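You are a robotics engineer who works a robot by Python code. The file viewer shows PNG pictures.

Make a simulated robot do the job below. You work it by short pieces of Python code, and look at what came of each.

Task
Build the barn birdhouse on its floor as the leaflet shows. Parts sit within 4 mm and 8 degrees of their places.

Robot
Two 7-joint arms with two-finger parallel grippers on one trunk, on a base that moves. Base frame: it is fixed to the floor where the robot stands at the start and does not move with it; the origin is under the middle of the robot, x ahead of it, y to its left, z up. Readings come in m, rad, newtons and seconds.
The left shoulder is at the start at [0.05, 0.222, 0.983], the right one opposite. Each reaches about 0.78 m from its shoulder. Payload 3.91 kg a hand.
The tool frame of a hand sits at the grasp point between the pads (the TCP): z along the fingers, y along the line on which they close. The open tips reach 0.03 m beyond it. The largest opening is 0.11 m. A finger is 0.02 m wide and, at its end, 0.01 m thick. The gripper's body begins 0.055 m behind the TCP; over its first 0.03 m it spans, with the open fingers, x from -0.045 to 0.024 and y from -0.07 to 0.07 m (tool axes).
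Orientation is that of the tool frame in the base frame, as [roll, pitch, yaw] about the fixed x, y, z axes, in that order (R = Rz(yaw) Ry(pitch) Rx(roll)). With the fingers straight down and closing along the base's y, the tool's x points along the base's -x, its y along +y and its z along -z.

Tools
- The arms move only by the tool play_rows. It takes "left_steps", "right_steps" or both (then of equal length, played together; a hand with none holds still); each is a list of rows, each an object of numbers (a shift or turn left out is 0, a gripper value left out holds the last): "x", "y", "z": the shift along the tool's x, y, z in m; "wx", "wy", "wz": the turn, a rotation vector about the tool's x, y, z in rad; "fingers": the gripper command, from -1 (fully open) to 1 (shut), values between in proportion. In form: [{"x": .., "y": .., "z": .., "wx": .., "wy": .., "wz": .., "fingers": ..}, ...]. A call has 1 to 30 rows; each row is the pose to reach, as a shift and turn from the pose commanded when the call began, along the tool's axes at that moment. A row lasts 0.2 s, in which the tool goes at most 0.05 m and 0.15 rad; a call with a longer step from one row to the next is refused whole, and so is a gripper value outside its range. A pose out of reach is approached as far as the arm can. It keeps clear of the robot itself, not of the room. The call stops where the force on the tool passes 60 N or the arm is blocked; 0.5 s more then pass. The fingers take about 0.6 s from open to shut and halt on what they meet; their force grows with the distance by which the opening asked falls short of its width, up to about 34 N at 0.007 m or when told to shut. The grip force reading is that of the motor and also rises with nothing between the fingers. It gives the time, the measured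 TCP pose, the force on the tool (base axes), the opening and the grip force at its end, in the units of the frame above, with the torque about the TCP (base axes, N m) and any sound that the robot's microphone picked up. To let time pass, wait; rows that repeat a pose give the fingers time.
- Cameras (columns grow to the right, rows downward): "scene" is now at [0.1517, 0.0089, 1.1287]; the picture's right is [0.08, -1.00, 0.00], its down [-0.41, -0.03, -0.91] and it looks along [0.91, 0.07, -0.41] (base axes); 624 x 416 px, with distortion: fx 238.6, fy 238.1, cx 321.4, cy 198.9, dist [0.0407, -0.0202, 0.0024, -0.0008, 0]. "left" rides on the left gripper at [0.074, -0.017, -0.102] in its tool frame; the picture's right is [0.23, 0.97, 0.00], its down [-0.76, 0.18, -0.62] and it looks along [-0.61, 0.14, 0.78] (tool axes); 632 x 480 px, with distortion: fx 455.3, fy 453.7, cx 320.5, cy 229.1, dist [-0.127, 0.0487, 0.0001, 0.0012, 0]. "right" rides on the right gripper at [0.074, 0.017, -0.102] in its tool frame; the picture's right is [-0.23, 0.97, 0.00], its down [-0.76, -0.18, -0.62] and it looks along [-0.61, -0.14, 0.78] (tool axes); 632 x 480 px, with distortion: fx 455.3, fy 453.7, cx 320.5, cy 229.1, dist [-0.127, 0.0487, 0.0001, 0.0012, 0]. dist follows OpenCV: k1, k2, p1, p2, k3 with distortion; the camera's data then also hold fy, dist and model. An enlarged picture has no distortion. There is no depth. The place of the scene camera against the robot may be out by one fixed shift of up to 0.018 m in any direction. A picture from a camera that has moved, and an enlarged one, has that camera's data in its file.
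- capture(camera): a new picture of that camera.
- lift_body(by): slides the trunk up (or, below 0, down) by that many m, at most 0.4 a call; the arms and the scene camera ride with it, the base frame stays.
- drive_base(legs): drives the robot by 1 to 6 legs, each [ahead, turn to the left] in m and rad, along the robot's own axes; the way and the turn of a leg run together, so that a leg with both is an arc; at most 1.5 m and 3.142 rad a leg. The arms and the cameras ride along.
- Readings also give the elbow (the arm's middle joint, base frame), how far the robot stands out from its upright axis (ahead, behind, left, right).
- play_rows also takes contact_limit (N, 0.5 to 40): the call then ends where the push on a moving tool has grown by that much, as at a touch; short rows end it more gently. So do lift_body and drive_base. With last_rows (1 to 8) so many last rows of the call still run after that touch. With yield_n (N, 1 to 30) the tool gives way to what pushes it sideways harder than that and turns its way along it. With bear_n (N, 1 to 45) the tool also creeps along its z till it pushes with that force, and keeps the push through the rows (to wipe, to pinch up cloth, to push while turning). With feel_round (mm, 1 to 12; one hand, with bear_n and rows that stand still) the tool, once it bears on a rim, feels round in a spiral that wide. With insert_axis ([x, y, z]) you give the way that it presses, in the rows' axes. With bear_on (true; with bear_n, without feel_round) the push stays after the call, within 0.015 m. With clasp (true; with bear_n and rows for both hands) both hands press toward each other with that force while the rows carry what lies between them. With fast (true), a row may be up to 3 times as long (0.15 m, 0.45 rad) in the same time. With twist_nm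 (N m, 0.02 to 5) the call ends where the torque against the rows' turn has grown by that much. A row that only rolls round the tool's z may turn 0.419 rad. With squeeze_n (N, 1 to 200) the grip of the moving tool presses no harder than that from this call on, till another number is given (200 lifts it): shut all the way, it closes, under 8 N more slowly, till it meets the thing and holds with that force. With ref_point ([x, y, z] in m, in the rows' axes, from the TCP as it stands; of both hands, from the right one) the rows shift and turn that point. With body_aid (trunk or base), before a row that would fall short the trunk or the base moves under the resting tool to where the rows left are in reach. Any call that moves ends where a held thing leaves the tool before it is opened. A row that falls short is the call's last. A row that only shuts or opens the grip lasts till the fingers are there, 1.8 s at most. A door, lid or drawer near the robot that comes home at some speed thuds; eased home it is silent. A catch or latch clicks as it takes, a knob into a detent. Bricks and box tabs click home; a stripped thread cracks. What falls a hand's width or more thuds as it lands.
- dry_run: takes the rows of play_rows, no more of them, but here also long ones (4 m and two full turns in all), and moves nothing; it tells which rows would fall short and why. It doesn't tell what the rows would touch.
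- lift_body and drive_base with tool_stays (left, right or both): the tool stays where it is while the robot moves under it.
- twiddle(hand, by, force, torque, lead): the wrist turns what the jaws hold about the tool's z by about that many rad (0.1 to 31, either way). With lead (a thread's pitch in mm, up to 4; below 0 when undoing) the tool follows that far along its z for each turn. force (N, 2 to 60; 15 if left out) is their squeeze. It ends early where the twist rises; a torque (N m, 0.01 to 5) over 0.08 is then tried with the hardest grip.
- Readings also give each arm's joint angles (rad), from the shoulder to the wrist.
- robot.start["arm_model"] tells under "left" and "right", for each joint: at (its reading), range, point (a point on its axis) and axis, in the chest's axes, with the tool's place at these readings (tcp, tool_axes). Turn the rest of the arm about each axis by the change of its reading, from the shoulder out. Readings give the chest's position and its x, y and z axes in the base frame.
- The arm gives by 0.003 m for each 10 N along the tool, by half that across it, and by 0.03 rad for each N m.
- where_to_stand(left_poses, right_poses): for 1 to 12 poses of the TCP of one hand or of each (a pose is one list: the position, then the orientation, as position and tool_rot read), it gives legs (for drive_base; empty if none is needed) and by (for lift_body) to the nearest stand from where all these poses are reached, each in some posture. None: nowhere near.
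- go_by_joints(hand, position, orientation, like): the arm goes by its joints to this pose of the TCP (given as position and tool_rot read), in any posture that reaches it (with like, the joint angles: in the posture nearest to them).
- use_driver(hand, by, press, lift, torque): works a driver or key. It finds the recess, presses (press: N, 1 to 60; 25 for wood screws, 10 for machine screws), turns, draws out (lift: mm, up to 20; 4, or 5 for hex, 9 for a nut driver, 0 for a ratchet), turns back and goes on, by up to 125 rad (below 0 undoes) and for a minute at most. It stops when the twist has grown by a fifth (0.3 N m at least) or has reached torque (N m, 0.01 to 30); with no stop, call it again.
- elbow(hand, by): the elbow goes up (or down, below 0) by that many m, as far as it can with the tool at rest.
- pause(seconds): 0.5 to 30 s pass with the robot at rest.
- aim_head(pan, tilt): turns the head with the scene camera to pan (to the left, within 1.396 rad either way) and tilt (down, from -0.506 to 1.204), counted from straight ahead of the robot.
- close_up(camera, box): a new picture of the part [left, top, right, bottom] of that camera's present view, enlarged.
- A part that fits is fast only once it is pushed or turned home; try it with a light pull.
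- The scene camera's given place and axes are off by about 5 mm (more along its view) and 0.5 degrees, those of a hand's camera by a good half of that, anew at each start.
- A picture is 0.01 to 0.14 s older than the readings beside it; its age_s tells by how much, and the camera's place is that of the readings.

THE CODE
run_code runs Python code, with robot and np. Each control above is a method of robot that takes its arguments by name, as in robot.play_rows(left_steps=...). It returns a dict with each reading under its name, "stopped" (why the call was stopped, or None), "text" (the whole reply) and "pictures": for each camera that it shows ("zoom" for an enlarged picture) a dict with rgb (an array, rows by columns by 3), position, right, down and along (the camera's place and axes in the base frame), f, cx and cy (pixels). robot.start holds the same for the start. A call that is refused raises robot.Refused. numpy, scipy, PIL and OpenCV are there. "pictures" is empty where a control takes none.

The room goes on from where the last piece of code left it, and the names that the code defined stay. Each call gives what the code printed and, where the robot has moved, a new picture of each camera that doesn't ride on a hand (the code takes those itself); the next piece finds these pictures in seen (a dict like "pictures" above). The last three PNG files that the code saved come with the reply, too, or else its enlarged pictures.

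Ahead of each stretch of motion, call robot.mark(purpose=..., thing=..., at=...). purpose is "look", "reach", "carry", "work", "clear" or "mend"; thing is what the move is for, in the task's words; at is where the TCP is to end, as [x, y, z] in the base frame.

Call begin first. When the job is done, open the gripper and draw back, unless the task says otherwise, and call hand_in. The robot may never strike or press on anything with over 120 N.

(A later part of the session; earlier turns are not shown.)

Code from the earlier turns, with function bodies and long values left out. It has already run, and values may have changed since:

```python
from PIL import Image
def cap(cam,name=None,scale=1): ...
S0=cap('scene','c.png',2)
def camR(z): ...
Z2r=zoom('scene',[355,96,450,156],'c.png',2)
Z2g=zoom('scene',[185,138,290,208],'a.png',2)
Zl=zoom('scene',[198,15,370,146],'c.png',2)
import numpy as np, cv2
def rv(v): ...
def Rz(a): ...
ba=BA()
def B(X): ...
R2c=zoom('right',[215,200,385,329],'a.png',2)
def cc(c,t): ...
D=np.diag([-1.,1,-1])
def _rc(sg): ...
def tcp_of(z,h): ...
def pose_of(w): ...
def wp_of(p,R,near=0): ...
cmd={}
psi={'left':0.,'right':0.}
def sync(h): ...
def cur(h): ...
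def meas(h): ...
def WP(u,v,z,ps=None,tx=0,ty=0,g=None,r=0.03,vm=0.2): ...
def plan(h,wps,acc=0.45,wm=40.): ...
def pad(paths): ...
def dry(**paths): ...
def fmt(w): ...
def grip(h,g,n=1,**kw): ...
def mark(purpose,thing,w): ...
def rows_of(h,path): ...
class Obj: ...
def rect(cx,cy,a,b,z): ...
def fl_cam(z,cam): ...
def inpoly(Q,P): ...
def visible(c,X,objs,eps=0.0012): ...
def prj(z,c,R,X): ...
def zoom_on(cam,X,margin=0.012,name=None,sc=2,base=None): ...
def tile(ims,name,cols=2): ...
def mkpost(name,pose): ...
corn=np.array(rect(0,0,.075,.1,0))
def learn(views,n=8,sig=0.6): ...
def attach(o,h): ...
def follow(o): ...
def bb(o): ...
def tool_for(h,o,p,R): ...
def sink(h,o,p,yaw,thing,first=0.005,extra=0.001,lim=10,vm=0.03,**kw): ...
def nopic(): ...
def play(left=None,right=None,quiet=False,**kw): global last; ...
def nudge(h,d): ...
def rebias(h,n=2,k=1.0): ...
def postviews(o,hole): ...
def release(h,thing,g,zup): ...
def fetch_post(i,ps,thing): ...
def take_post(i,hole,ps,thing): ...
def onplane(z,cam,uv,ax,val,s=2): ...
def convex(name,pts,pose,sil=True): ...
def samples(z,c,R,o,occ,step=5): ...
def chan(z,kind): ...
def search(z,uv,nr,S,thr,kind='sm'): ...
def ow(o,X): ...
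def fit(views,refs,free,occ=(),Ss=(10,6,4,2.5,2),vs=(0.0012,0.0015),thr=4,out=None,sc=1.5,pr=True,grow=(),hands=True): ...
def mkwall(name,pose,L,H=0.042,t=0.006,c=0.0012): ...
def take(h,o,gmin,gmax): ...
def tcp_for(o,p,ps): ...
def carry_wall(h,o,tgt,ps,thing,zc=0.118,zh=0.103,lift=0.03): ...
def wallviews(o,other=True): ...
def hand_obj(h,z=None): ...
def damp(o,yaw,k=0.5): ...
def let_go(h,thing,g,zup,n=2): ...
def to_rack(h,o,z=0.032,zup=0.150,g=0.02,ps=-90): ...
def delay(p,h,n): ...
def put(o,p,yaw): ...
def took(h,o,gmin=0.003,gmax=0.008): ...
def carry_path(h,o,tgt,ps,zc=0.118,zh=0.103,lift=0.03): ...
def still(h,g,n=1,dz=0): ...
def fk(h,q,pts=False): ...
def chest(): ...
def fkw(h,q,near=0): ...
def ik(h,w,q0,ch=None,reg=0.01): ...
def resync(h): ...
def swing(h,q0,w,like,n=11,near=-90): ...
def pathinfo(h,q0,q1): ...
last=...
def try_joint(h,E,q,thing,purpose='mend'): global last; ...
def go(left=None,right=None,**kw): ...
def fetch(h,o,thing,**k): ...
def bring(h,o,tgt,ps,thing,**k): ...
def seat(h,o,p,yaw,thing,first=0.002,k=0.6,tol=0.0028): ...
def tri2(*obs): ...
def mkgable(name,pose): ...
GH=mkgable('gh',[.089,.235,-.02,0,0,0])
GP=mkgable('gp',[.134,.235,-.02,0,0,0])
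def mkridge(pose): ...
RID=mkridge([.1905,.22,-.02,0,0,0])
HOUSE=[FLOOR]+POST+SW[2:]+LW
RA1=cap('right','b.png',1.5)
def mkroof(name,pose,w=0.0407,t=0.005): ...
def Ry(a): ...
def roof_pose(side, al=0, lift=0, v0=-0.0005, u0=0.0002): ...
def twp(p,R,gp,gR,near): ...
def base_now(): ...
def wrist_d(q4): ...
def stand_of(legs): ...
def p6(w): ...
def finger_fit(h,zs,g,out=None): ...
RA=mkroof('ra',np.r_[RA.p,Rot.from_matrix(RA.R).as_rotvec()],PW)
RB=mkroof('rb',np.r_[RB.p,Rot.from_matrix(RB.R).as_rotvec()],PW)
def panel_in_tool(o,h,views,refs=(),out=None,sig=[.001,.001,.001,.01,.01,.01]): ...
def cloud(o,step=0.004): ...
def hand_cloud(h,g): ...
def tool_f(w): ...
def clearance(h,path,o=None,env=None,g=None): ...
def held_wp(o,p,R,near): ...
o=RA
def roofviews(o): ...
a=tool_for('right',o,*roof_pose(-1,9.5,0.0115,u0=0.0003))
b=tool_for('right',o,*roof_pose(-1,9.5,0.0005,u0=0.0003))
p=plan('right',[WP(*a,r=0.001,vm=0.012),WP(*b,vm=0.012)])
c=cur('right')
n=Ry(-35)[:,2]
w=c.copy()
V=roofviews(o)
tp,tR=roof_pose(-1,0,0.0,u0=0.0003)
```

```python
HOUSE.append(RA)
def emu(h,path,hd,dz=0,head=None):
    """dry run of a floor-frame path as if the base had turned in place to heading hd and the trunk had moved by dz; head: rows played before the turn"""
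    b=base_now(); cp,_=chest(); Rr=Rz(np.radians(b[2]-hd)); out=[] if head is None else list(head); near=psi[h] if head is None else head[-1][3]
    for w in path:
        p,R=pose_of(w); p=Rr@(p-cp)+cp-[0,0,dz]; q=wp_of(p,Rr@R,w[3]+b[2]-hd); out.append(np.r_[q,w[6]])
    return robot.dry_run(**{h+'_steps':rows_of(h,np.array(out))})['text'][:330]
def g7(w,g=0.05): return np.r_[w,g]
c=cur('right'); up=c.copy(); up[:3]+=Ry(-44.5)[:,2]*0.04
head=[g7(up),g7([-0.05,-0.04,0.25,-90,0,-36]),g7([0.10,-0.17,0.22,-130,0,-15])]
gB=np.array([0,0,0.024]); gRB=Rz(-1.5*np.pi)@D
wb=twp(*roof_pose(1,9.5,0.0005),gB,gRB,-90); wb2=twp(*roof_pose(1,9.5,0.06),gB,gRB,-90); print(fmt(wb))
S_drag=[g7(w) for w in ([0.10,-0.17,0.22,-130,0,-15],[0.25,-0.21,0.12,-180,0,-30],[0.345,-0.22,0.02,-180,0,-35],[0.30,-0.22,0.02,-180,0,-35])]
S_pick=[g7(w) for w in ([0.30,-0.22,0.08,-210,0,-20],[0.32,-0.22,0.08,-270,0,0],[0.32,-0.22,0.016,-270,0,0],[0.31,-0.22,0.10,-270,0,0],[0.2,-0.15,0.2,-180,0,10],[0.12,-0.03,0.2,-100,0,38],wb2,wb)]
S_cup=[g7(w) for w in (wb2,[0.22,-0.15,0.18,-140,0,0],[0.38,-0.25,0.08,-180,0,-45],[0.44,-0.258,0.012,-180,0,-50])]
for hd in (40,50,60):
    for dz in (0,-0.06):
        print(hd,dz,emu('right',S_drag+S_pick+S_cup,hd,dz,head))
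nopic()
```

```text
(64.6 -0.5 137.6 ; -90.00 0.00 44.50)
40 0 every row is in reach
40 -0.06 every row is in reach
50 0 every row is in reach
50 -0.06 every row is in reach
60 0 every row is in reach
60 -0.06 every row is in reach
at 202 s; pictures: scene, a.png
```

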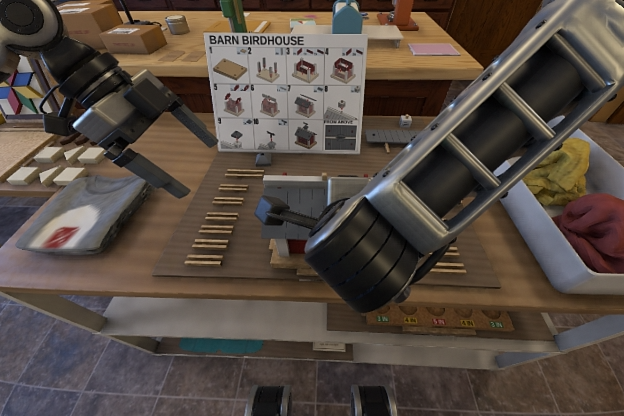

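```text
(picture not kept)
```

```python
for hd in (20,30,35): print(hd,emu('right',S_drag+S_pick+S_cup,hd,0,head))
cp,cR=chest(); b=base_now()
for hd in (40,45,50):
    ch=(cp,Rz(np.radians(hd-b[2]))@cR)
    for nm,w,q0 in (('drag',S_drag[2],[1.6,0.9,-1.9,0.9,-1.4,1.0,0.3]),('pick',S_pick[2],[1.5,0.9,-1.9,0.6,-1.4,1.3,2]),('back',wb,[1.7,0.8,-1.9,1.4,-1.0,1.8,-0.5]),('cup',S_cup[3],[1.4,0.9,-1.9,0.5,-1.4,0.6,0.3])):
        q,e1,e2=ik('right',w[:6],np.array(q0),ch); P=fk('right',q,True)[2]
        print(hd,nm,q.round(2),round(e1,4),round(e2,3),'elbow',B(cp+ch[1]@P[3]).round(2),'reach',np.linalg.norm(P[5]-P[1]).round(3))
nopic()
```

```text
20 right hand would fall short: row 9, 10, 11, 12, 19 (row 9: the arm is stretched; short by 0.01 m and 0.454 rad; no clear posture reaches the last pose from here; it does with the base 0.1 m ahead and 0.0 to the left; with body_aid the robot looks for a place from which the rows are in reach)
30 right hand would fall short: row 10, 19 (row 10: the arm is stretched; short by 0.052 m and 0.017 rad; the last pose is in reach with the trunk moved by -0.05 m; with body_aid the robot looks for a place from which the rows are in reach)
35 right hand would fall short: row 19 (row 19: the arm is stretched; short by 0.004 m and 0.0 rad; the last pose is in reach with the trunk moved by -0.05 m; with body_aid the robot looks for a place from which the rows are in reach)
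40 drag [ 1.41  1.35 -2.01  1.18 -1.9   0.52  0.88] 0.0 0.0 elbow [ 0.01 -0.31  0.32] reach 0.51
40 pick [ 1.28  1.01 -1.79  0.44 -1.21  1.24  1.65] 0.0 0.0 elbow [ 0.04 -0.22  0.29] reach 0.58
40 back [ 1.62  1.07 -1.89  1.45 -0.84  1.71 -0.55] 0.0 0.0 elbow [ 0.05 -0.23  0.35] reach 0.465
40 cup [ 1.    0.99 -1.55  0.33 -1.11  0.27 -0.13] 0.0 0.001 elbow [ 0.03 -0.23  0.25] reach 0.584
45 drag [ 1.42  1.49 -2.04  1.23 -1.91  0.49  0.89] 0.0 0.0 elbow [ 0.01 -0.31  0.33] reach 0.502
45 pick [ 1.28  1.19 -1.83  0.59 -1.17  1.19  1.69] 0.0 0.0 elbow [ 0.05 -0.23  0.3 ] reach 0.572
45 back [ 1.65  1.22 -1.91  1.53 -0.86  1.7  -0.53] 0.0 0.0 elbow [ 0.05 -0.24  0.35] reach 0.45
45 cup [ 0.94  1.17 -1.62  0.5  -1.1   0.19  0.01] 0.0 0.001 elbow [ 0.04 -0.24  0.27] reach 0.577
50 drag [ 1.45  1.63 -2.09  1.26 -1.91  0.47  0.89] 0.0 0.0 elbow [ 0.01 -0.3   0.34] reach 0.496
50 pick [ 1.28  1.34 -1.89  0.68 -1.12  1.15  1.69] 0.0 0.0 elbow [ 0.05 -0.23  0.32] reach 0.565
50 back [ 1.67  1.38 -1.93  1.61 -0.88  1.7  -0.52] 0.0 0.0 elbow [ 0.05 -0.24  0.35] reach 0.436
50 cup [ 0.78  1.3  -1.54  0.58 -0.98  0.15 -0.04] 0.0 0.001 elbow [ 0.04 -0.24  0.28] reach 0.573
at 202 s; pictures: scene, a.png
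```

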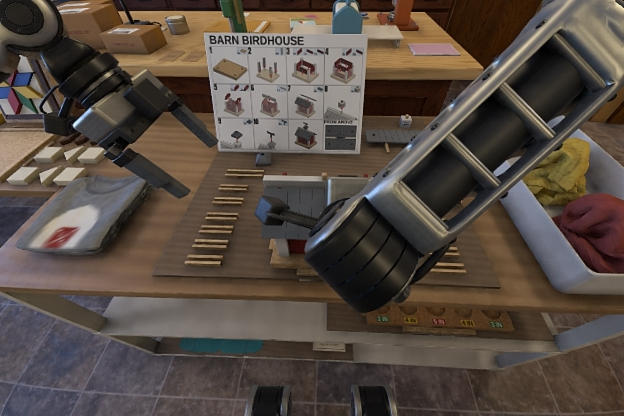

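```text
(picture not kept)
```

```python
rebias('right',2)
c=cur('right'); up=c.copy(); up[:3]+=Ry(-44.5)[:,2]*0.045
p=plan('right',[WP(*up,r=0.02,vm=0.08),WP(-0.05,-0.045,0.245,-100,0,-33,r=0.04,vm=0.16),WP(0.07,-0.09,0.235,-145,0,-12,r=0.05),WP(0.16,-0.12,0.17,-180,0,0,g=0.016)])
clearance('right',p); mark('clear','first roof panel',p[-1]); go(right=p)
mark('reach','second roof panel',p[-1])
r=robot.lift_body(by=-0.06,tool_stays='both'); print(r['stopped'],r['chest position'],r['right_joint angles'],r['left_joint angles'])
r=robot.drive_base(legs=[[0,0.66]],tool_stays='both'); last=r; print(r['text']); print(base_now())
for h in ('left','right'): print(h,fmt(cur(h)),fmt(meas(h)))
nopic()
```

```text
rebias [ 0.7  2.8 -1.5]
clear (hand,part) mm [(3, None), (16, None), (34, None), (51, None), (66, None), (68, None), (59, None), (50, None), (44, None), (42, None), (43, None), (51, None), (64, None), (67, None), (75, None), (89, None), (97, None), (100, None)]
right t 205.6 cmd (160.0 -120.0 170.0 ; -180.00 0.00 0.00) err (0.4 -1.0 0.1 ; -0.31 -0.18 0.03) F [-0.5 -0.8 -0.4] gap 0.016 0.0 q [ 1.7  0.3 -1.8  1.  -1.4  1.5  0.7]
None [0.3531, 0.2773, 1.0508] [1.819, 0.293, -1.792, 0.953, -1.297, 1.59, 0.679] [1.417, 1.018, -1.1, 1.782, 1.957, -1.564, -0.798]
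t: 213.4
left_position: [0.8194, 0.3664, 0.9683]
left_tool_rot: [-3.139, 0.523, 1.291]
left_force: [0.8, -0.5, 0.3]
left_ft_torque: [-0.02, 0.0, 0.0]
left_finger_gap: 0.1099
left_finger_force: 0.1
left_joint angles: [1.564, -0.07, -1.21, 0.913, 1.848, -1.691, -1.213]
left_elbow: [0.5955, 0.5836, 1.0574]
right_position: [0.879, 0.0046, 0.9381]
right_tool_rot: [3.139, 0.0, -0.285]
right_force: [0.2, 0.7, 0.3]
right_ft_torque: [0.02, 0.01, -0.01]
right_finger_gap: 0.016
right_finger_force: 0.0
right_joint angles: [2.047, 1.473, -1.834, 1.744, -1.492, 1.773, 0.972]
right_elbow: [0.6478, -0.1576, 1.0697]
trunk travel left (down, up): [-0.295, 0.188]
robot x, y, heading: [0.3511, 0.2781, 0.414]
stands out: [0.579, 0.293, 0.293, 0.572]
chest position: [0.3536, 0.2771, 1.0526]
chest axes: [[0.9158, 0.4015, 0.0001], [-0.4015, 0.9158, 0.0001], [0.0, -0.0001, 1.0]]
head pan, tilt: [0.002, 0.85]
stops so far: 1
[-0.4207 -0.0075 40.4837]
left (-0.0 210.0 200.0 ; -90.00 -30.00 -0.00) (-0.7 213.3 199.6 ; -89.31 -30.02 -0.17)
right (160.0 -120.0 170.0 ; -180.00 0.00 0.00) (160.7 -116.7 170.5 ; -179.50 -0.15 0.02)
at 213 s; pictures: scene, a.png
```

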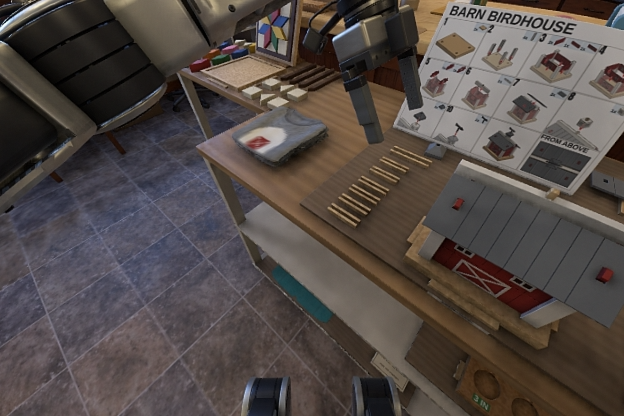

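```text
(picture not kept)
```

```python
for h in ('left','right'): resync(h)
mark('look','second roof panel and the house',cur('right'))
r=robot.aim_head(pan=-0.80,tilt=0.68); last=r
V=[zoom_on('scene',np.vstack([corn,bb(RID),bb(RA)]),0.01),zoom_on('left',np.vstack([bb(GP),bb(RID),corn[2:]]),0.006),dict(cap('right'),cam='right')]
x=fit(V,HOUSE,[],vs=(0.008,0.006),Ss=(25,15,10,6,4,2.5,2),out='a.png',sc=1.0); print(np.degrees(x.reshape(-1,6)[:,3:]).round(2))
```

```text
med 0.36 n 1669 scene:[-1.8  2.  -0.3] left:[-1.2  1.4 -0.2] right:[ 1.2 -1.1 -0.3]
[[-0.23  0.01 -0.25]
 [-0.11 -0.18 -0.01]
 [-0.01  0.05  0.04]]
at 215 s; pictures: scene, a.png
```

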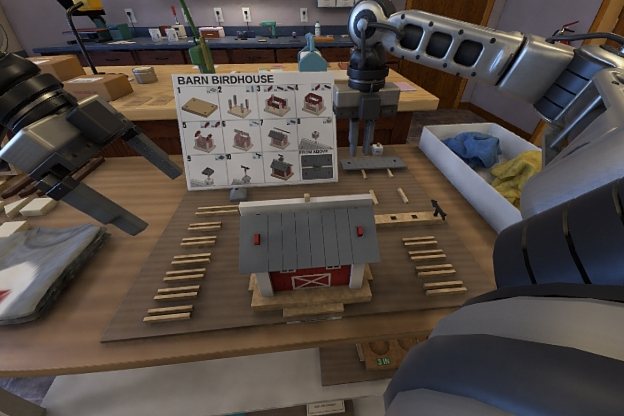

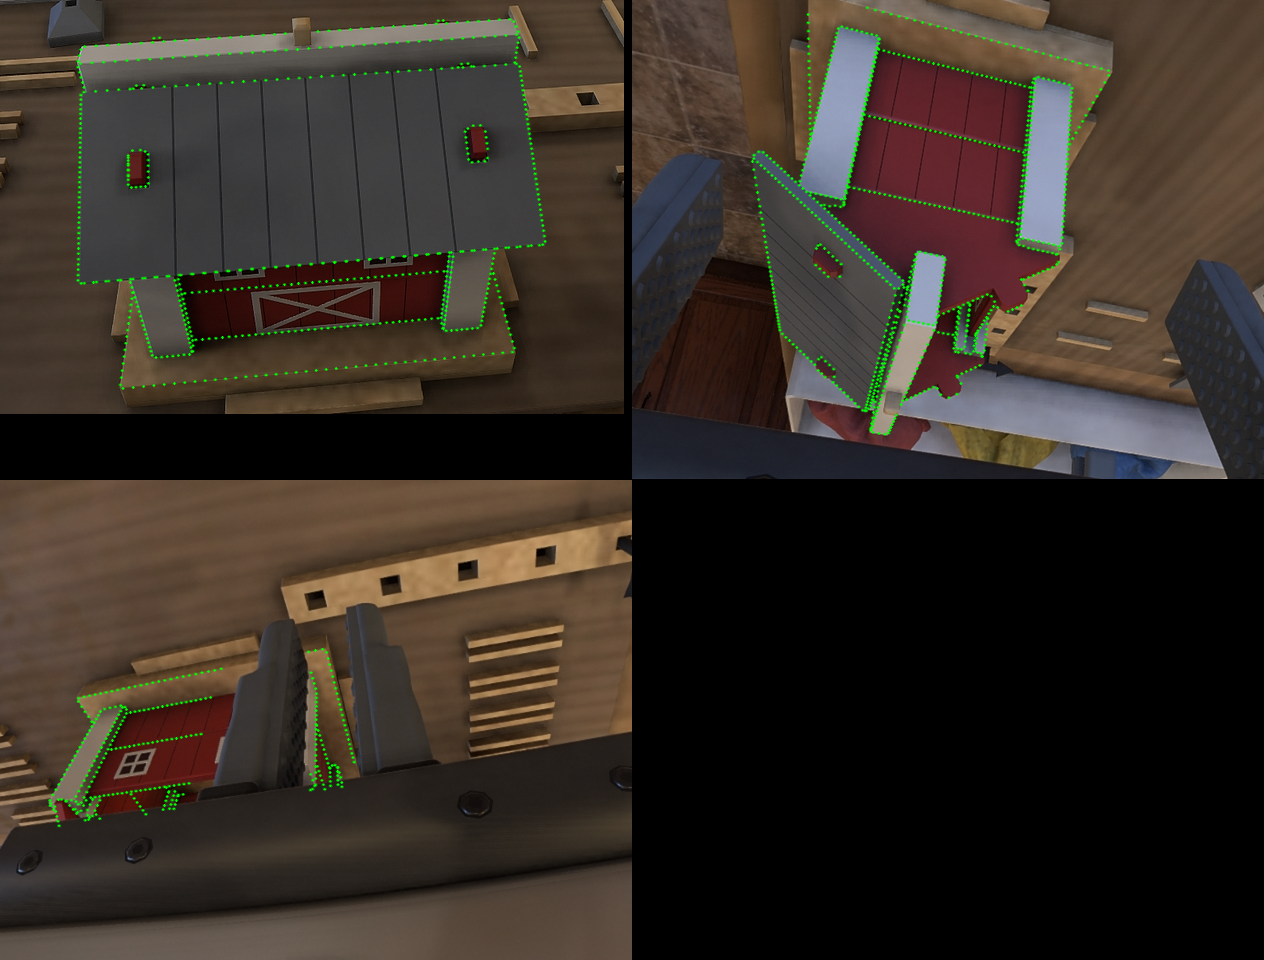

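```python
SCN=[x[:3].copy(),x[3:6].copy()]
def fl_cam(z,cam):
    y=ba.fix(z,cam); Rf=Rz(ba.P['floor'][3]); c,R=B(y['position']),Rf.T@camR(y)
    if cam=='scene' and z.get('stand',STAND)==STAND: c=c+SCN[0]; R=rv(SCN[1])@R
    return c,R
STAND=1
p=plan('right',[WP(0.33,-0.215,0.10,-180,0,-13,r=0.05),WP(0.364,-0.222,0.034,-180,0,-15,vm=0.08)])
mark('reach','second roof panel',p[-1]); go(right=p); print(last['right_elbow'],last['chest position'])
V=[zoom_on('scene',bb(RB),0.02),dict(cap('right'),cam='right')]
x=fit(V,[],[(RB,[.001,.001,.0005,.005,.005,.01])],out='a.png',sc=1.1)
```

```text
right t 217.6 cmd (364.0 -222.0 34.0 ; -180.00 -0.00 -15.00) err (-0.3 -0.1 0.2 ; 0.09 -0.17 -0.04) F [0.4 0.3 0.3] gap 0.016 0.0 q [ 1.5  1.2 -1.9  0.7 -1.4  1.1  0.2]
[0.7146, -0.0995, 1.0453] [0.3532, 0.2763, 1.0567]
med 0.14 n 354 scene:[ 0.6  0.8 -0.4] right:[-0.1 -0.1 -1.9]
  rb (377.3 -222.4 -10.8 ; -1.11 0.02 7.41) sd (0.7 0.7 0.4 ; 0.09 0.10 0.11) n 354
at 218 s; pictures: scene, a.png
```

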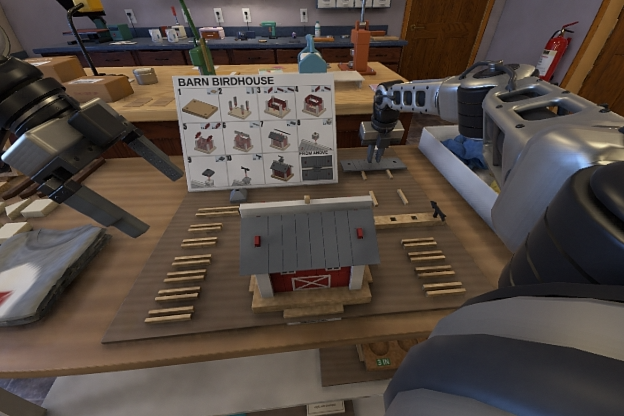

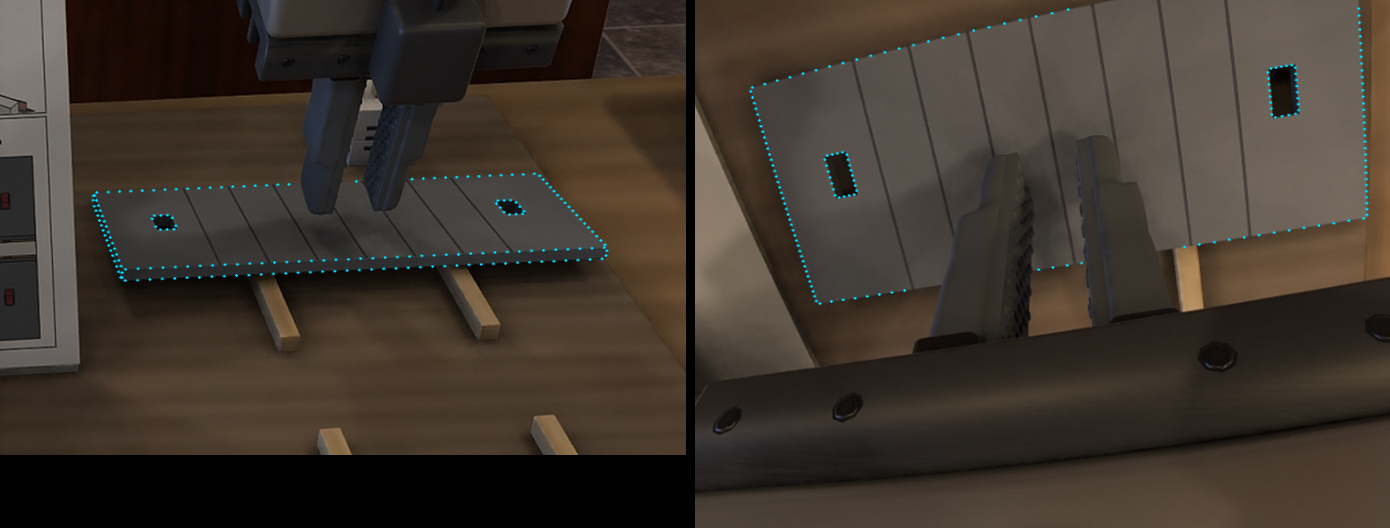

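```python
c=cur('right'); w=c.copy(); w[2]=0.017
mark('work','second roof panel',w); r=play(right=plan('right',[WP(*w,vm=0.02)]),contact_limit=3)
assert r['stopped']
c=cur('right'); w=c.copy(); w[0]-=0.052
p=np.vstack([still('right',0.016,2),plan('right',[WP(*w,vm=0.035)])])
mark('work','second roof panel',w); r=play(right=p,bear_n=4); print(r['text'][-400:]); print(fmt(resync('right')))
RB.p=np.array([0.3265,-0.2224,-0.008]); RB.R=Rz(np.radians(-1.1))
V=[zoom_on('scene',bb(RB),0.03),dict(cap('right'),cam='right')]
x=fit(V,[],[(RB,[.005,.002,.001,.01,.02,.02])],out='a.png',sc=1.1,Ss=(20,12,6,4,2.5,2))
```

```text
["stopped in row 5 (right hand): the force on the tool changed by as much as was asked; the commanded pose now lies on the row's line, as far along as the tool go"]
right t 219.0 cmd (364.0 -222.0 25.0 ; -180.00 -0.00 -15.00) err (0.4 -0.8 -0.0 ; 0.11 -0.17 -0.02) F [-0.2  0.4  0.8] gap 0.016 0.1 q [ 1.5  1.2 -1.9  0.7 -1.4  1.1  0.2]
right t 221.3 cmd (312.0 -222.0 25.0 ; -180.00 -0.00 -15.00) err (3.7 1.2 0.9 ; 0.20 0.03 -0.58) F [ 3.3 -0.8  8.2] gap 0.0157 0.1 q [ 1.6  1.4 -1.9  1.1 -1.6  1.   0.5]
.6706, -0.1452, 1.0523]
right joints allow a turn about the tool's z of: [2.443, -3.491]
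trunk travel left (down, up): [-0.299, 0.184]
robot x, y, heading: [0.3512, 0.2781, 0.414]
stands out: [0.579, 0.293, 0.293, 0.703]
chest position: [0.3527, 0.2766, 1.0566]
chest axes: [[0.9158, 0.4016, 0.0006], [-0.4016, 0.9158, -0.0007], [-0.0008, 0.0004, 1.0]]
head pan, tilt: [-0.799, 0.681]
stops so far: 1
(315.3 -221.1 25.7 ; -179.83 0.02 -15.58)
med 0.18 n 363 scene:[ 0.5  0.3 -0.4] right:[-0.6 -0.5 -0.9]
  rb (327.7 -221.7 -7.1 ; -0.77 -0.08 -0.06) sd (0.9 0.9 0.7 ; 0.09 0.10 0.13) n 363
at 221 s; pictures: scene, a.png
```

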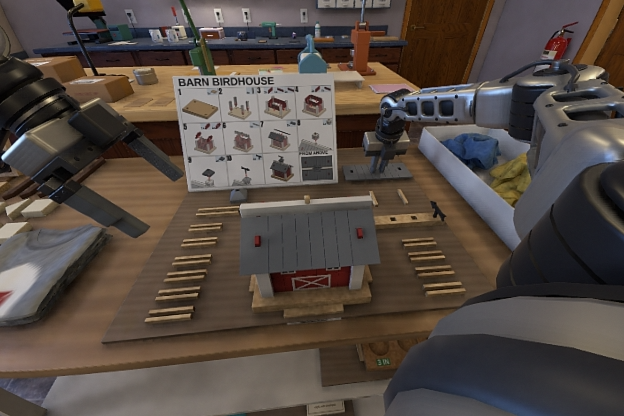

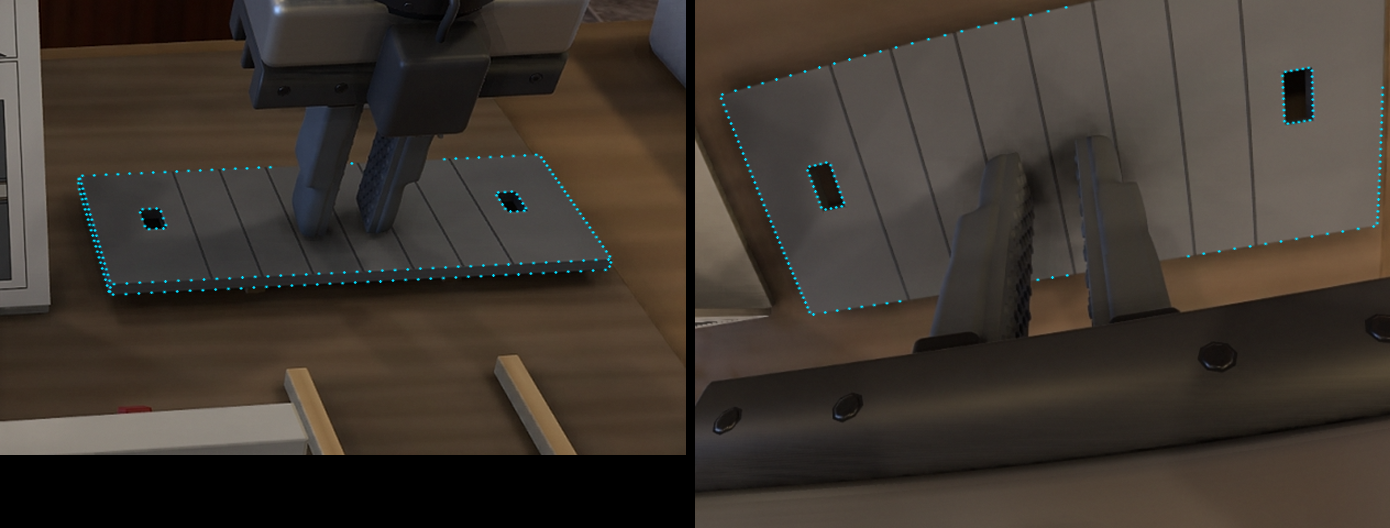

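```python
lt=tri2((Zl,'scene',(90,17)),(S0,'scene',(532,235))); rt=tri2((Zl,'scene',(1163,22)),(S0,'scene',(716,240))); rb_=onplane(Zl,'scene',(1113,815),2,-0.018); lb=onplane(Zl,'scene',(183,806),2,-0.018)
print(lt,rt,rb_,lb)
LEAF=Obj('leaf'); LEAF.F=[np.array([lb,rb_,rt,lt])]
cmd['right']=pose_of([0.3124,-0.222,0.0238,-180,0,-15]); psi['right']=-180
gB=np.array([0,0.028,0.0245]); gRB=Rz(-1.5*np.pi)@D; RB.R=Rz(np.radians(-0.77))
wB=twp(RB.p,RB.R,gB,gRB,-270); wB2=wB+[0,0,0.022,0,0,0]; print(fmt(wB))
p=plan('right',[WP(0.3124,-0.222,0.045,-180,0,-14,r=0.012,vm=0.06),WP(0.322,-0.215,0.072,-235,0,-4,g=0.07,r=0.02),WP(wB[0],wB[1],0.066,wB[3]+3,0,0,g=0.096,r=0.012),WP(*wB2,vm=0.06)])
clearance('right',p,env=[LEAF]); mark('reach','second roof panel',wB); go(right=p); print(last['right_elbow'],last['chest position'])
V=[dict(cap('right'),cam='right'),zoom_on('scene',bb(RB),0.02)]
panel_in_tool(RB,'right',V,out='a.png',sig=[.001,.001,.001,.002,.002,.01])
```

```text
[0.4369 0.3224 0.2449] [ 0.4416 -0.0963  0.2446] [ 0.294 -0.097 -0.018] [ 0.2881  0.3253 -0.018 ]
(328.1 -193.7 17.4 ; -270.77 0.00 0.00)
clear (hand,part) mm [(60, None), (61, None), (61, None), (62, None), (62, None), (60, None), (54, None), (48, None), (42, None), (39, None), (38, None), (41, None), (44, None), (47, None), (48, None), (48, None)]
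right t 225.0 cmd (328.1 -193.7 39.4 ; -270.77 0.00 0.00) err (0.4 -0.6 -3.9 ; -0.06 -0.23 0.06) F [-0.5  0.4  0.4] gap 0.0958 0.1 q [ 1.5  1.1 -1.8  0.6 -1.3  1.4  1.8]
[0.7363, -0.0702, 1.0419] [0.3533, 0.2763, 1.0567]
med 0.13 n 305 right:[-0.1 -0.6  0.3] scene:[ 0.4  0.6 -0.2]
  rb (327.2 -221.7 -7.2 ; -0.80 -0.09 0.02) sd (0.6 0.6 0.6 ; 0.10 0.08 0.08) n 305
tool in part frame [ 0.7 27.3 42.5]  -270.06 -0.16 0.07)
at 225 s; pictures: scene, a.png
```

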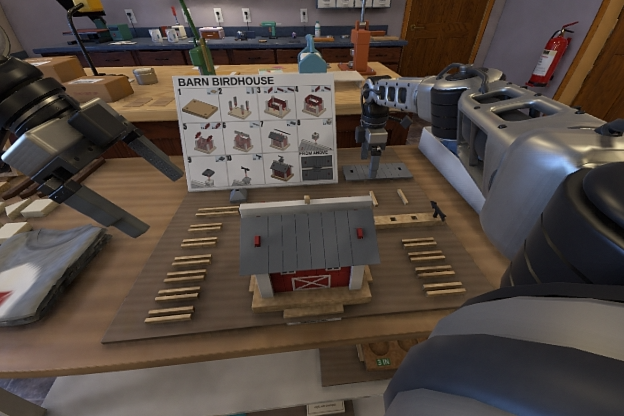

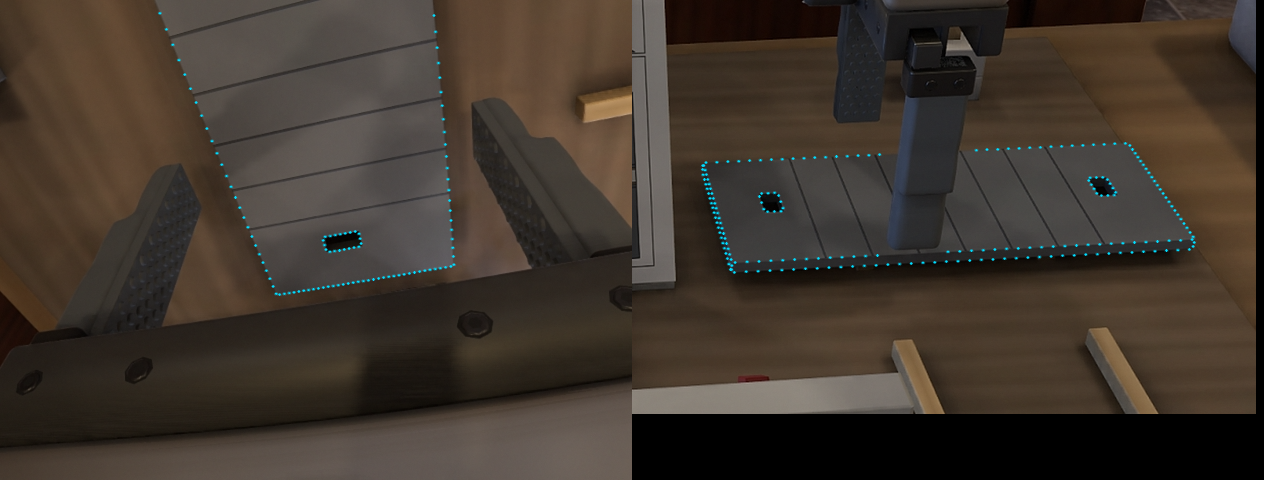

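```python
nudge('right',[0,0,-0.0039]); c=cur('right'); w=c+[-0.0004,0,-0.0184,0,0,0]
mark('reach','second roof panel',w); go(right=plan('right',[WP(*w,g=0.092,vm=0.04)])); grip('right',0.0)
V=[dict(cap('right'),cam='right'),zoom_on('scene',bb(RB),0.02)]
o=RB; panel_in_tool(o,'right',V,sig=[.001,.001,.001,.004,.004,.01])
c=cur('right'); wBh=held_wp(o,*roof_pose(1,9.5,0.018,u0=0.0003),-90); wBh2=held_wp(o,*roof_pose(1,9.5,0.06,u0=0.0003),-90); print(fmt(wBh))
p=plan('right',[WP(c[0],c[1],0.05,*c[3:6],r=0.015,vm=0.06),WP(0.25,-0.19,0.13,-235,0,3,r=0.05,vm=0.15),WP(0.18,-0.11,0.20,-150,0,18,r=0.05,vm=0.15),WP(*wBh2,r=0.025,vm=0.1),WP(*wBh,vm=0.05)])
clearance('right',p,o,env=HOUSE+[LEAF],g=0.082); dry(right=p); nopic()
```

```text
right t 226.0 cmd (327.7 -193.7 17.1 ; -270.77 0.00 0.00) err (1.1 -0.3 1.2 ; 0.04 -0.22 0.02) F [-0.5 -0.4  0.5] gap 0.0931 0.1 q [ 1.5  1.1 -1.8  0.6 -1.3  1.4  1.8]
right t 226.9 cmd (327.7 -193.7 17.1 ; -270.77 0.00 0.00) err (1.2 -0.2 1.0 ; 0.05 -0.21 0.03) F [-0.4  0.1  0.3] gap 0.0806 34.5 q [ 1.5  1.  -1.8  0.6 -1.3  1.4  1.8]
med 0.19 n 256 right:[-1.  -0.5  0. ] scene:[ 0.6  0.5 -0.1]
  rb (327.9 -221.8 -7.0 ; -0.79 -0.14 0.00) sd (0.6 0.6 0.6 ; 0.11 0.10 0.12) n 256
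tool in part frame [-0.3 27.2 24.8]  -269.86 -0.06 0.04)
(75.5 -27.7 152.3 ; -89.88 0.06 44.46)
clear (hand,part) mm [(46, 23), (47, 23), (46, 23), (38, 18), (43, 28), (65, 57), (71, 78), (81, 90), (87, 94), (95, 90), (96, 78), (85, 60), (82, 42), (88, 39), (98, 50), (102, 58), (100, 61), (102, 70), (96, 83), (90, 84), (86, 81), (82, 78), (78, 74), (73, 69), (65, 62), (54, 51), (43, 38), (33, 28), (25, 18), (19, 11)]
rows [30] every row is in reach
at 227 s; pictures: scene, a.png
```

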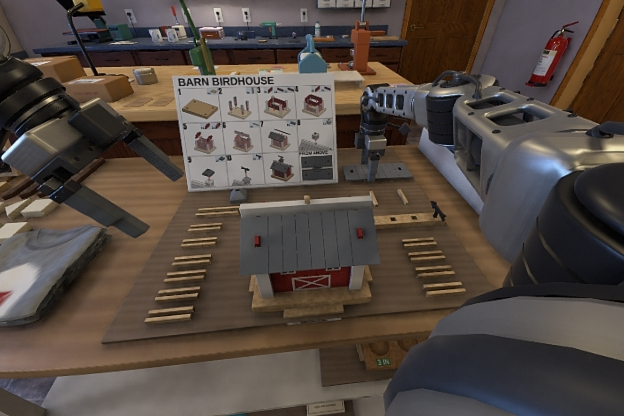

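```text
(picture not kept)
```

```python
mark('carry','second roof panel',p[-1]); go(right=p); follow(o); print(last['right_elbow'],last['chest position'])
V=roofviews(o)
x=fit(V,HOUSE,[(o,[.002,.002,.002,.01,.01,.01])],out='a.png',sc=1.1,vs=(0.002,0.002))
tp,tR=roof_pose(1,9.5,0.018,u0=0.0003); print('off along s,v,n',((o.p-tp)@Rz(np.pi)@Ry(-35)*1000).round(1))
```

```text
right t 233.4 cmd (75.5 -27.7 152.3 ; -89.88 0.06 44.46) err (0.9 -1.3 1.1 ; -0.20 0.18 -0.09) F [-0.2 -0.4 -0.6] gap 0.0806 33.9 q [ 1.7  1.2 -1.8  1.5 -0.8  1.9 -0.5]
[0.7197, -0.0947, 1.0768] [0.3548, 0.276, 1.0599]
med 0.34 n 1794 left:[-1.4  2.9  0.2] scene:[-0.5 -0.1 -0.2] right:[ 0.2 -0.7 -0.1]
  rb (59.3 -2.0 135.5 ; -179.81 -0.00 44.43) sd (0.1 0.2 0.1 ; 0.08 0.08 0.07) n 368
off along s,v,n [-0.8  1.5  1.3]
at 233 s; pictures: scene, a.png
```

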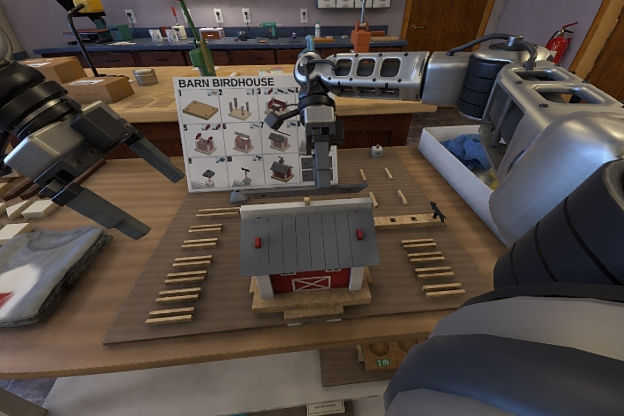

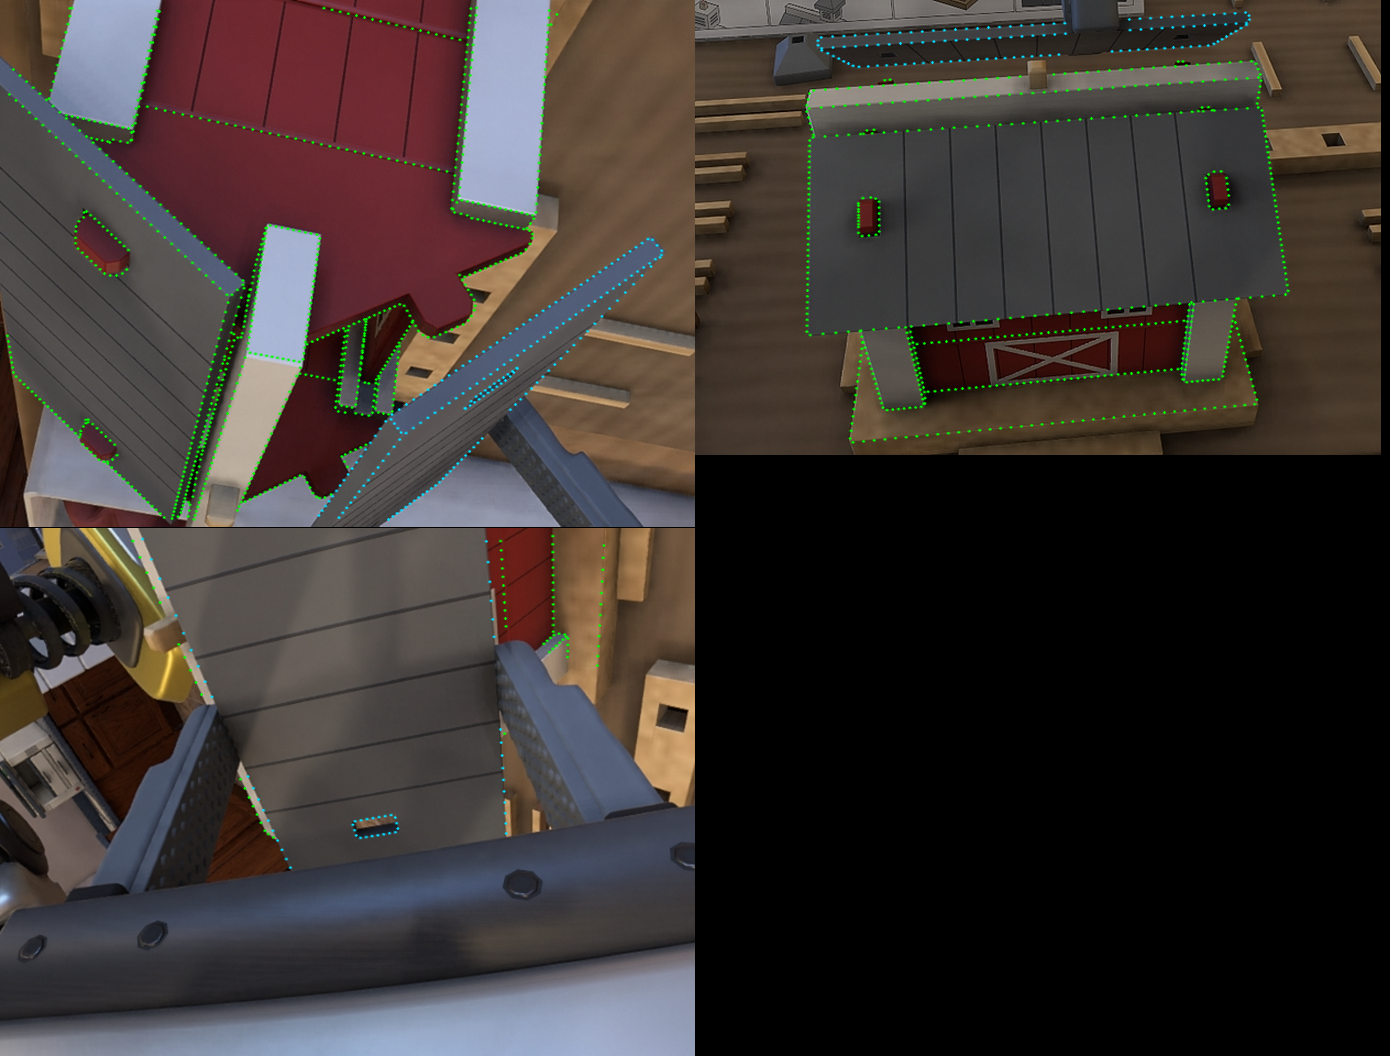

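```python
a=tool_for('right',o,*roof_pose(1,9.5,0.013,u0=0.0003)); b=tool_for('right',o,*roof_pose(1,9.5,0.0008,u0=0.0003))
p=plan('right',[WP(*a,r=0.002,vm=0.015),WP(*b,vm=0.012)]); attach(o,'right')
mark('carry','second roof panel',b); r=play(right=p,contact_limit=5); follow(o)
V=roofviews(o)
x=fit(V,HOUSE,[(o,[.002,.002,.002,.01,.01,.01])],vs=(0.002,0.002))
tp,tR=roof_pose(1,9.5,0.0,u0=0.0003); print('off along s,v,n',((o.p-tp)@Rz(np.pi)@Ry(-35)*1000).round(1))
tile([V[0],V[2]],'a.png')
```

```text
rb in tool [26.7 -0.  24.7]
right t 235.3 cmd (64.1 -26.2 137.7 ; -90.07 0.06 44.53) err (1.0 0.4 0.4 ; 0.08 0.18 -0.16) F [-0.8 -0.5  0.8] gap 0.0806 33.9 q [ 1.7  1.2 -1.8  1.5 -0.8  1.8 -0.5]
med 0.35 n 1548 left:[-1.7  2.9  0.3] scene:[-0.2 -0.4  0. ] right:[ 1.  -0.6  0.4]
  rb (47.9 0.8 120.5 ; -179.69 0.03 44.27) sd (0.1 0.3 0.1 ; 0.07 0.08 0.07) n 264
off along s,v,n [-0.  -1.3  0.5]
at 235 s; pictures: scene, a.png
```

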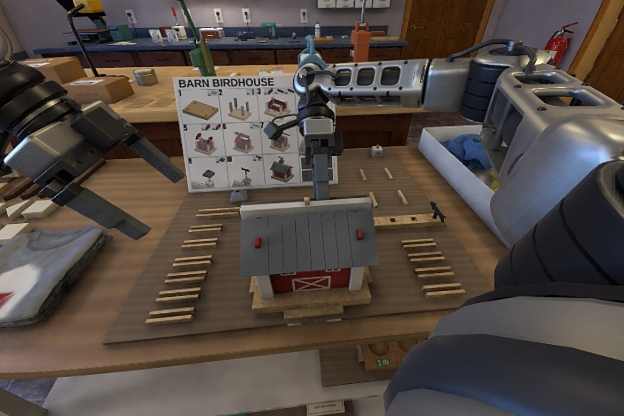

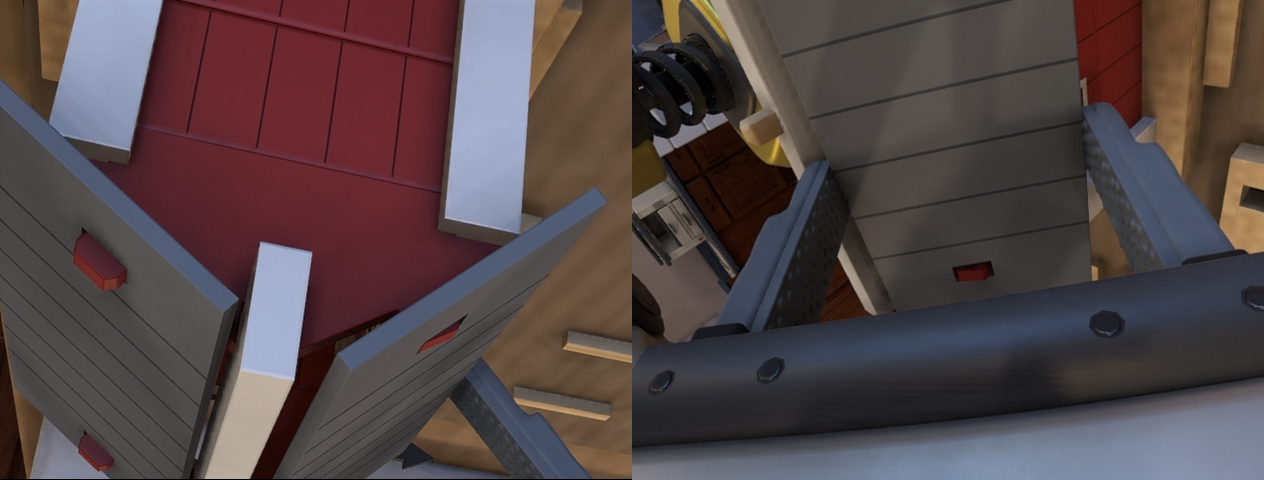

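```python
c=cur('right'); mark('clear','second roof panel',c); play(right=np.array([np.r_[c,0.087]]*3))
o.p,o.R=roof_pose(1,0,0,u0=0.0003)
V=roofviews(o)
x=fit(V,HOUSE,[(o,[.002,.002,.002,.02,.05,.02])],vs=(0.002,0.002))
tp,tR=roof_pose(1,0,0.0,u0=0.0003); print('off along s,v,n',((o.p-tp)@Rz(np.pi)@Ry(-35)*1000).round(1))
tile([V[0],V[2]],'a.png')
def mkcup(pose):
    o=Obj('cup',pose).box((-.015,.015),(-.015,.015),(0,.028)); o.box((-.004,.004),(-.004,.004),(.028,.037),edges=False); o.cen=np.array([0,0,0]); return o
CUP=mkcup([0.455,-0.2587,-0.02,0,0,-0.034]); Z2r['stand']=0
Vc=[zoom_on('scene',bb(CUP),0.02),Z2r,R2c]
x=fit(Vc,[],[(CUP,[.002,.002,.0003,.002,.002,.05])],hands=False,out='b.png',sc=0.9,grow=[[CUP]])
```

```text
right t 236.5 cmd (64.1 -26.2 137.7 ; -90.07 0.06 44.53) err (1.0 -0.2 0.7 ; -0.00 -0.06 -0.04) F [ 0.  -0.7 -0.9] gap 0.0868 0.1 q [ 1.7  1.2 -1.8  1.5 -0.8  1.9 -0.5]
med 0.36 n 1495 left:[-1.8  2.8  0.1] scene:[-0.2  0.2  0.2] right:[ 0.7 -1.1  1.5]
  rb (45.1 0.7 117.3 ; -179.68 -0.06 34.79) sd (0.1 0.3 0.1 ; 0.07 0.08 0.08) n 233
off along s,v,n [-0.4 -1.2  0.4]
med 0.12 n 231 scene:[0.4 1.  0. ] scene:[-0.1 -0.5  0.2] right:[-0.1 -0.3 -0. ]
  cup (454.5 -259.2 -20.0 ; -3.06 0.01 -0.01) sd (1.3 1.0 0.3 ; 0.36 0.11 0.11) n 231
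grow [ 0.17  0.08 -0.68]
at 237 s; pictures: scene, a.png, b.png
```

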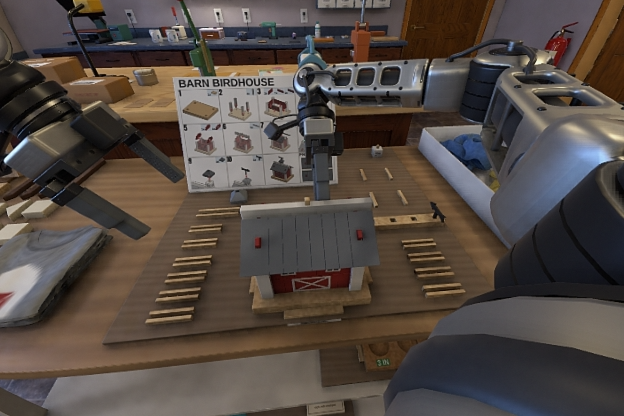

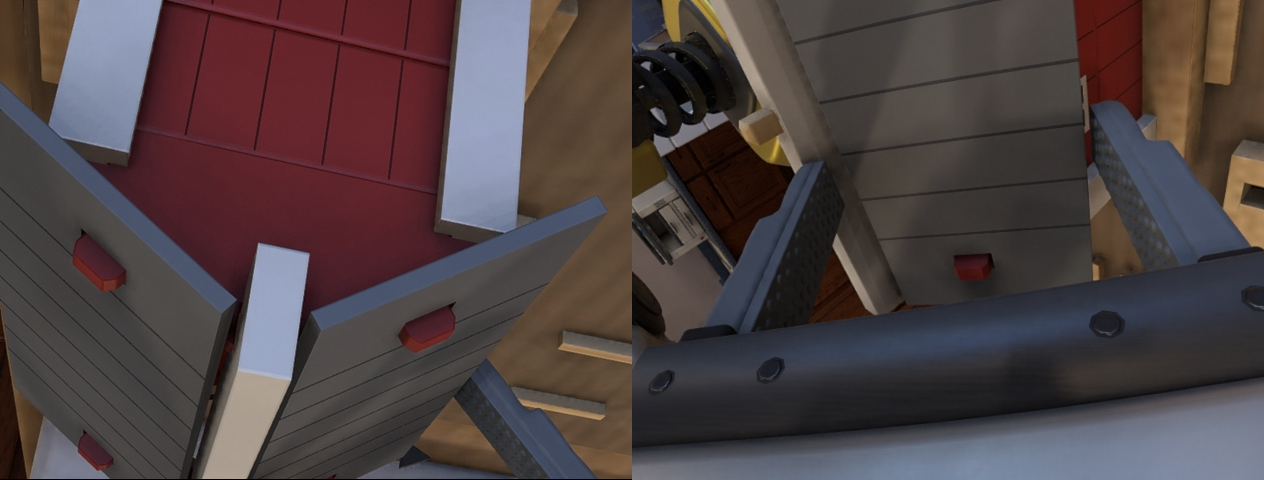

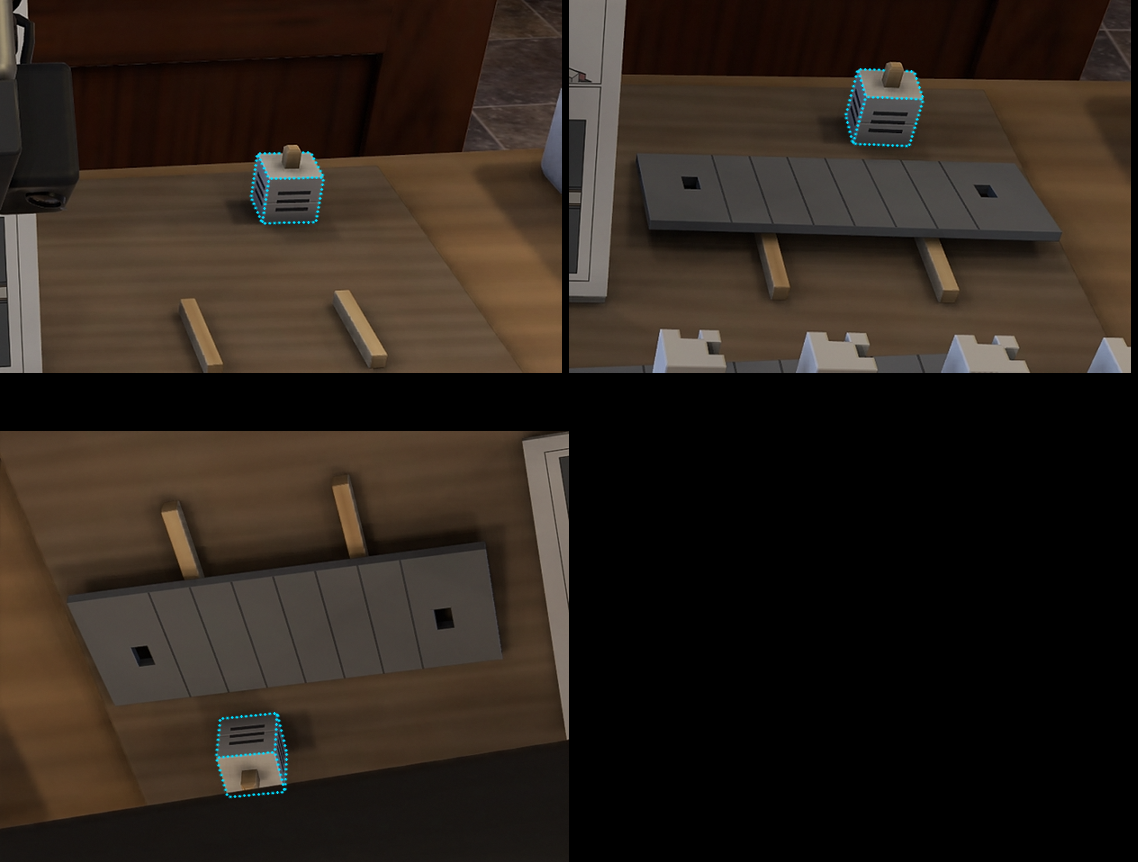

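```python
HOUSE.append(RB)
Zc=zoom_on('scene',[[0.25,0.18,-0.02],[0.25,0.18,0.006]],0.03,'a.png',1.5)
Zv=zoom_on('scene',[[0.08,-0.3,0.02],[0.14,-0.3,0.0]],0.02,'b.png',1.5)
for k,uv in dict(fr=(996,84),nr=(990,191),nl=(801,199),fl=(817,94)).items(): print(k,(onplane(Z2g,'scene',uv,2,-0.014)*1000).round(1))
for k,uv in dict(fl=(855,68),fr=(915,64),nr=(908,94),nl=(858,96),hfl=(868,71),hfr=(903,70),hnr=(902,91),hnl=(866,92)).items(): print(k,(onplane(Z2g,'scene',uv,2,0.006)*1000).round(1))
Image.fromarray(RA1['rgb'][230:320,160:300]).resize((1120,720),Image.LANCZOS).save('c.png')
```

```text
fr [276.5 163.6 -14. ]
nr [235.3 157.5 -14. ]
nl [231.  200.5 -14. ]
fl [271.2 205.9 -14. ]
fl [254.  188.8   6. ]
fr [256.  175.3   6. ]
nr [244.4 174.6   6. ]
nl [243.3 185.8   6. ]
hfl [252.9 185.6   6. ]
hfr [253.6 177.6   6. ]
hnr [245.5 176.2   6. ]
hnl [244.9 184.3   6. ]
at 237 s; pictures: a.png, b.png, c.png
```

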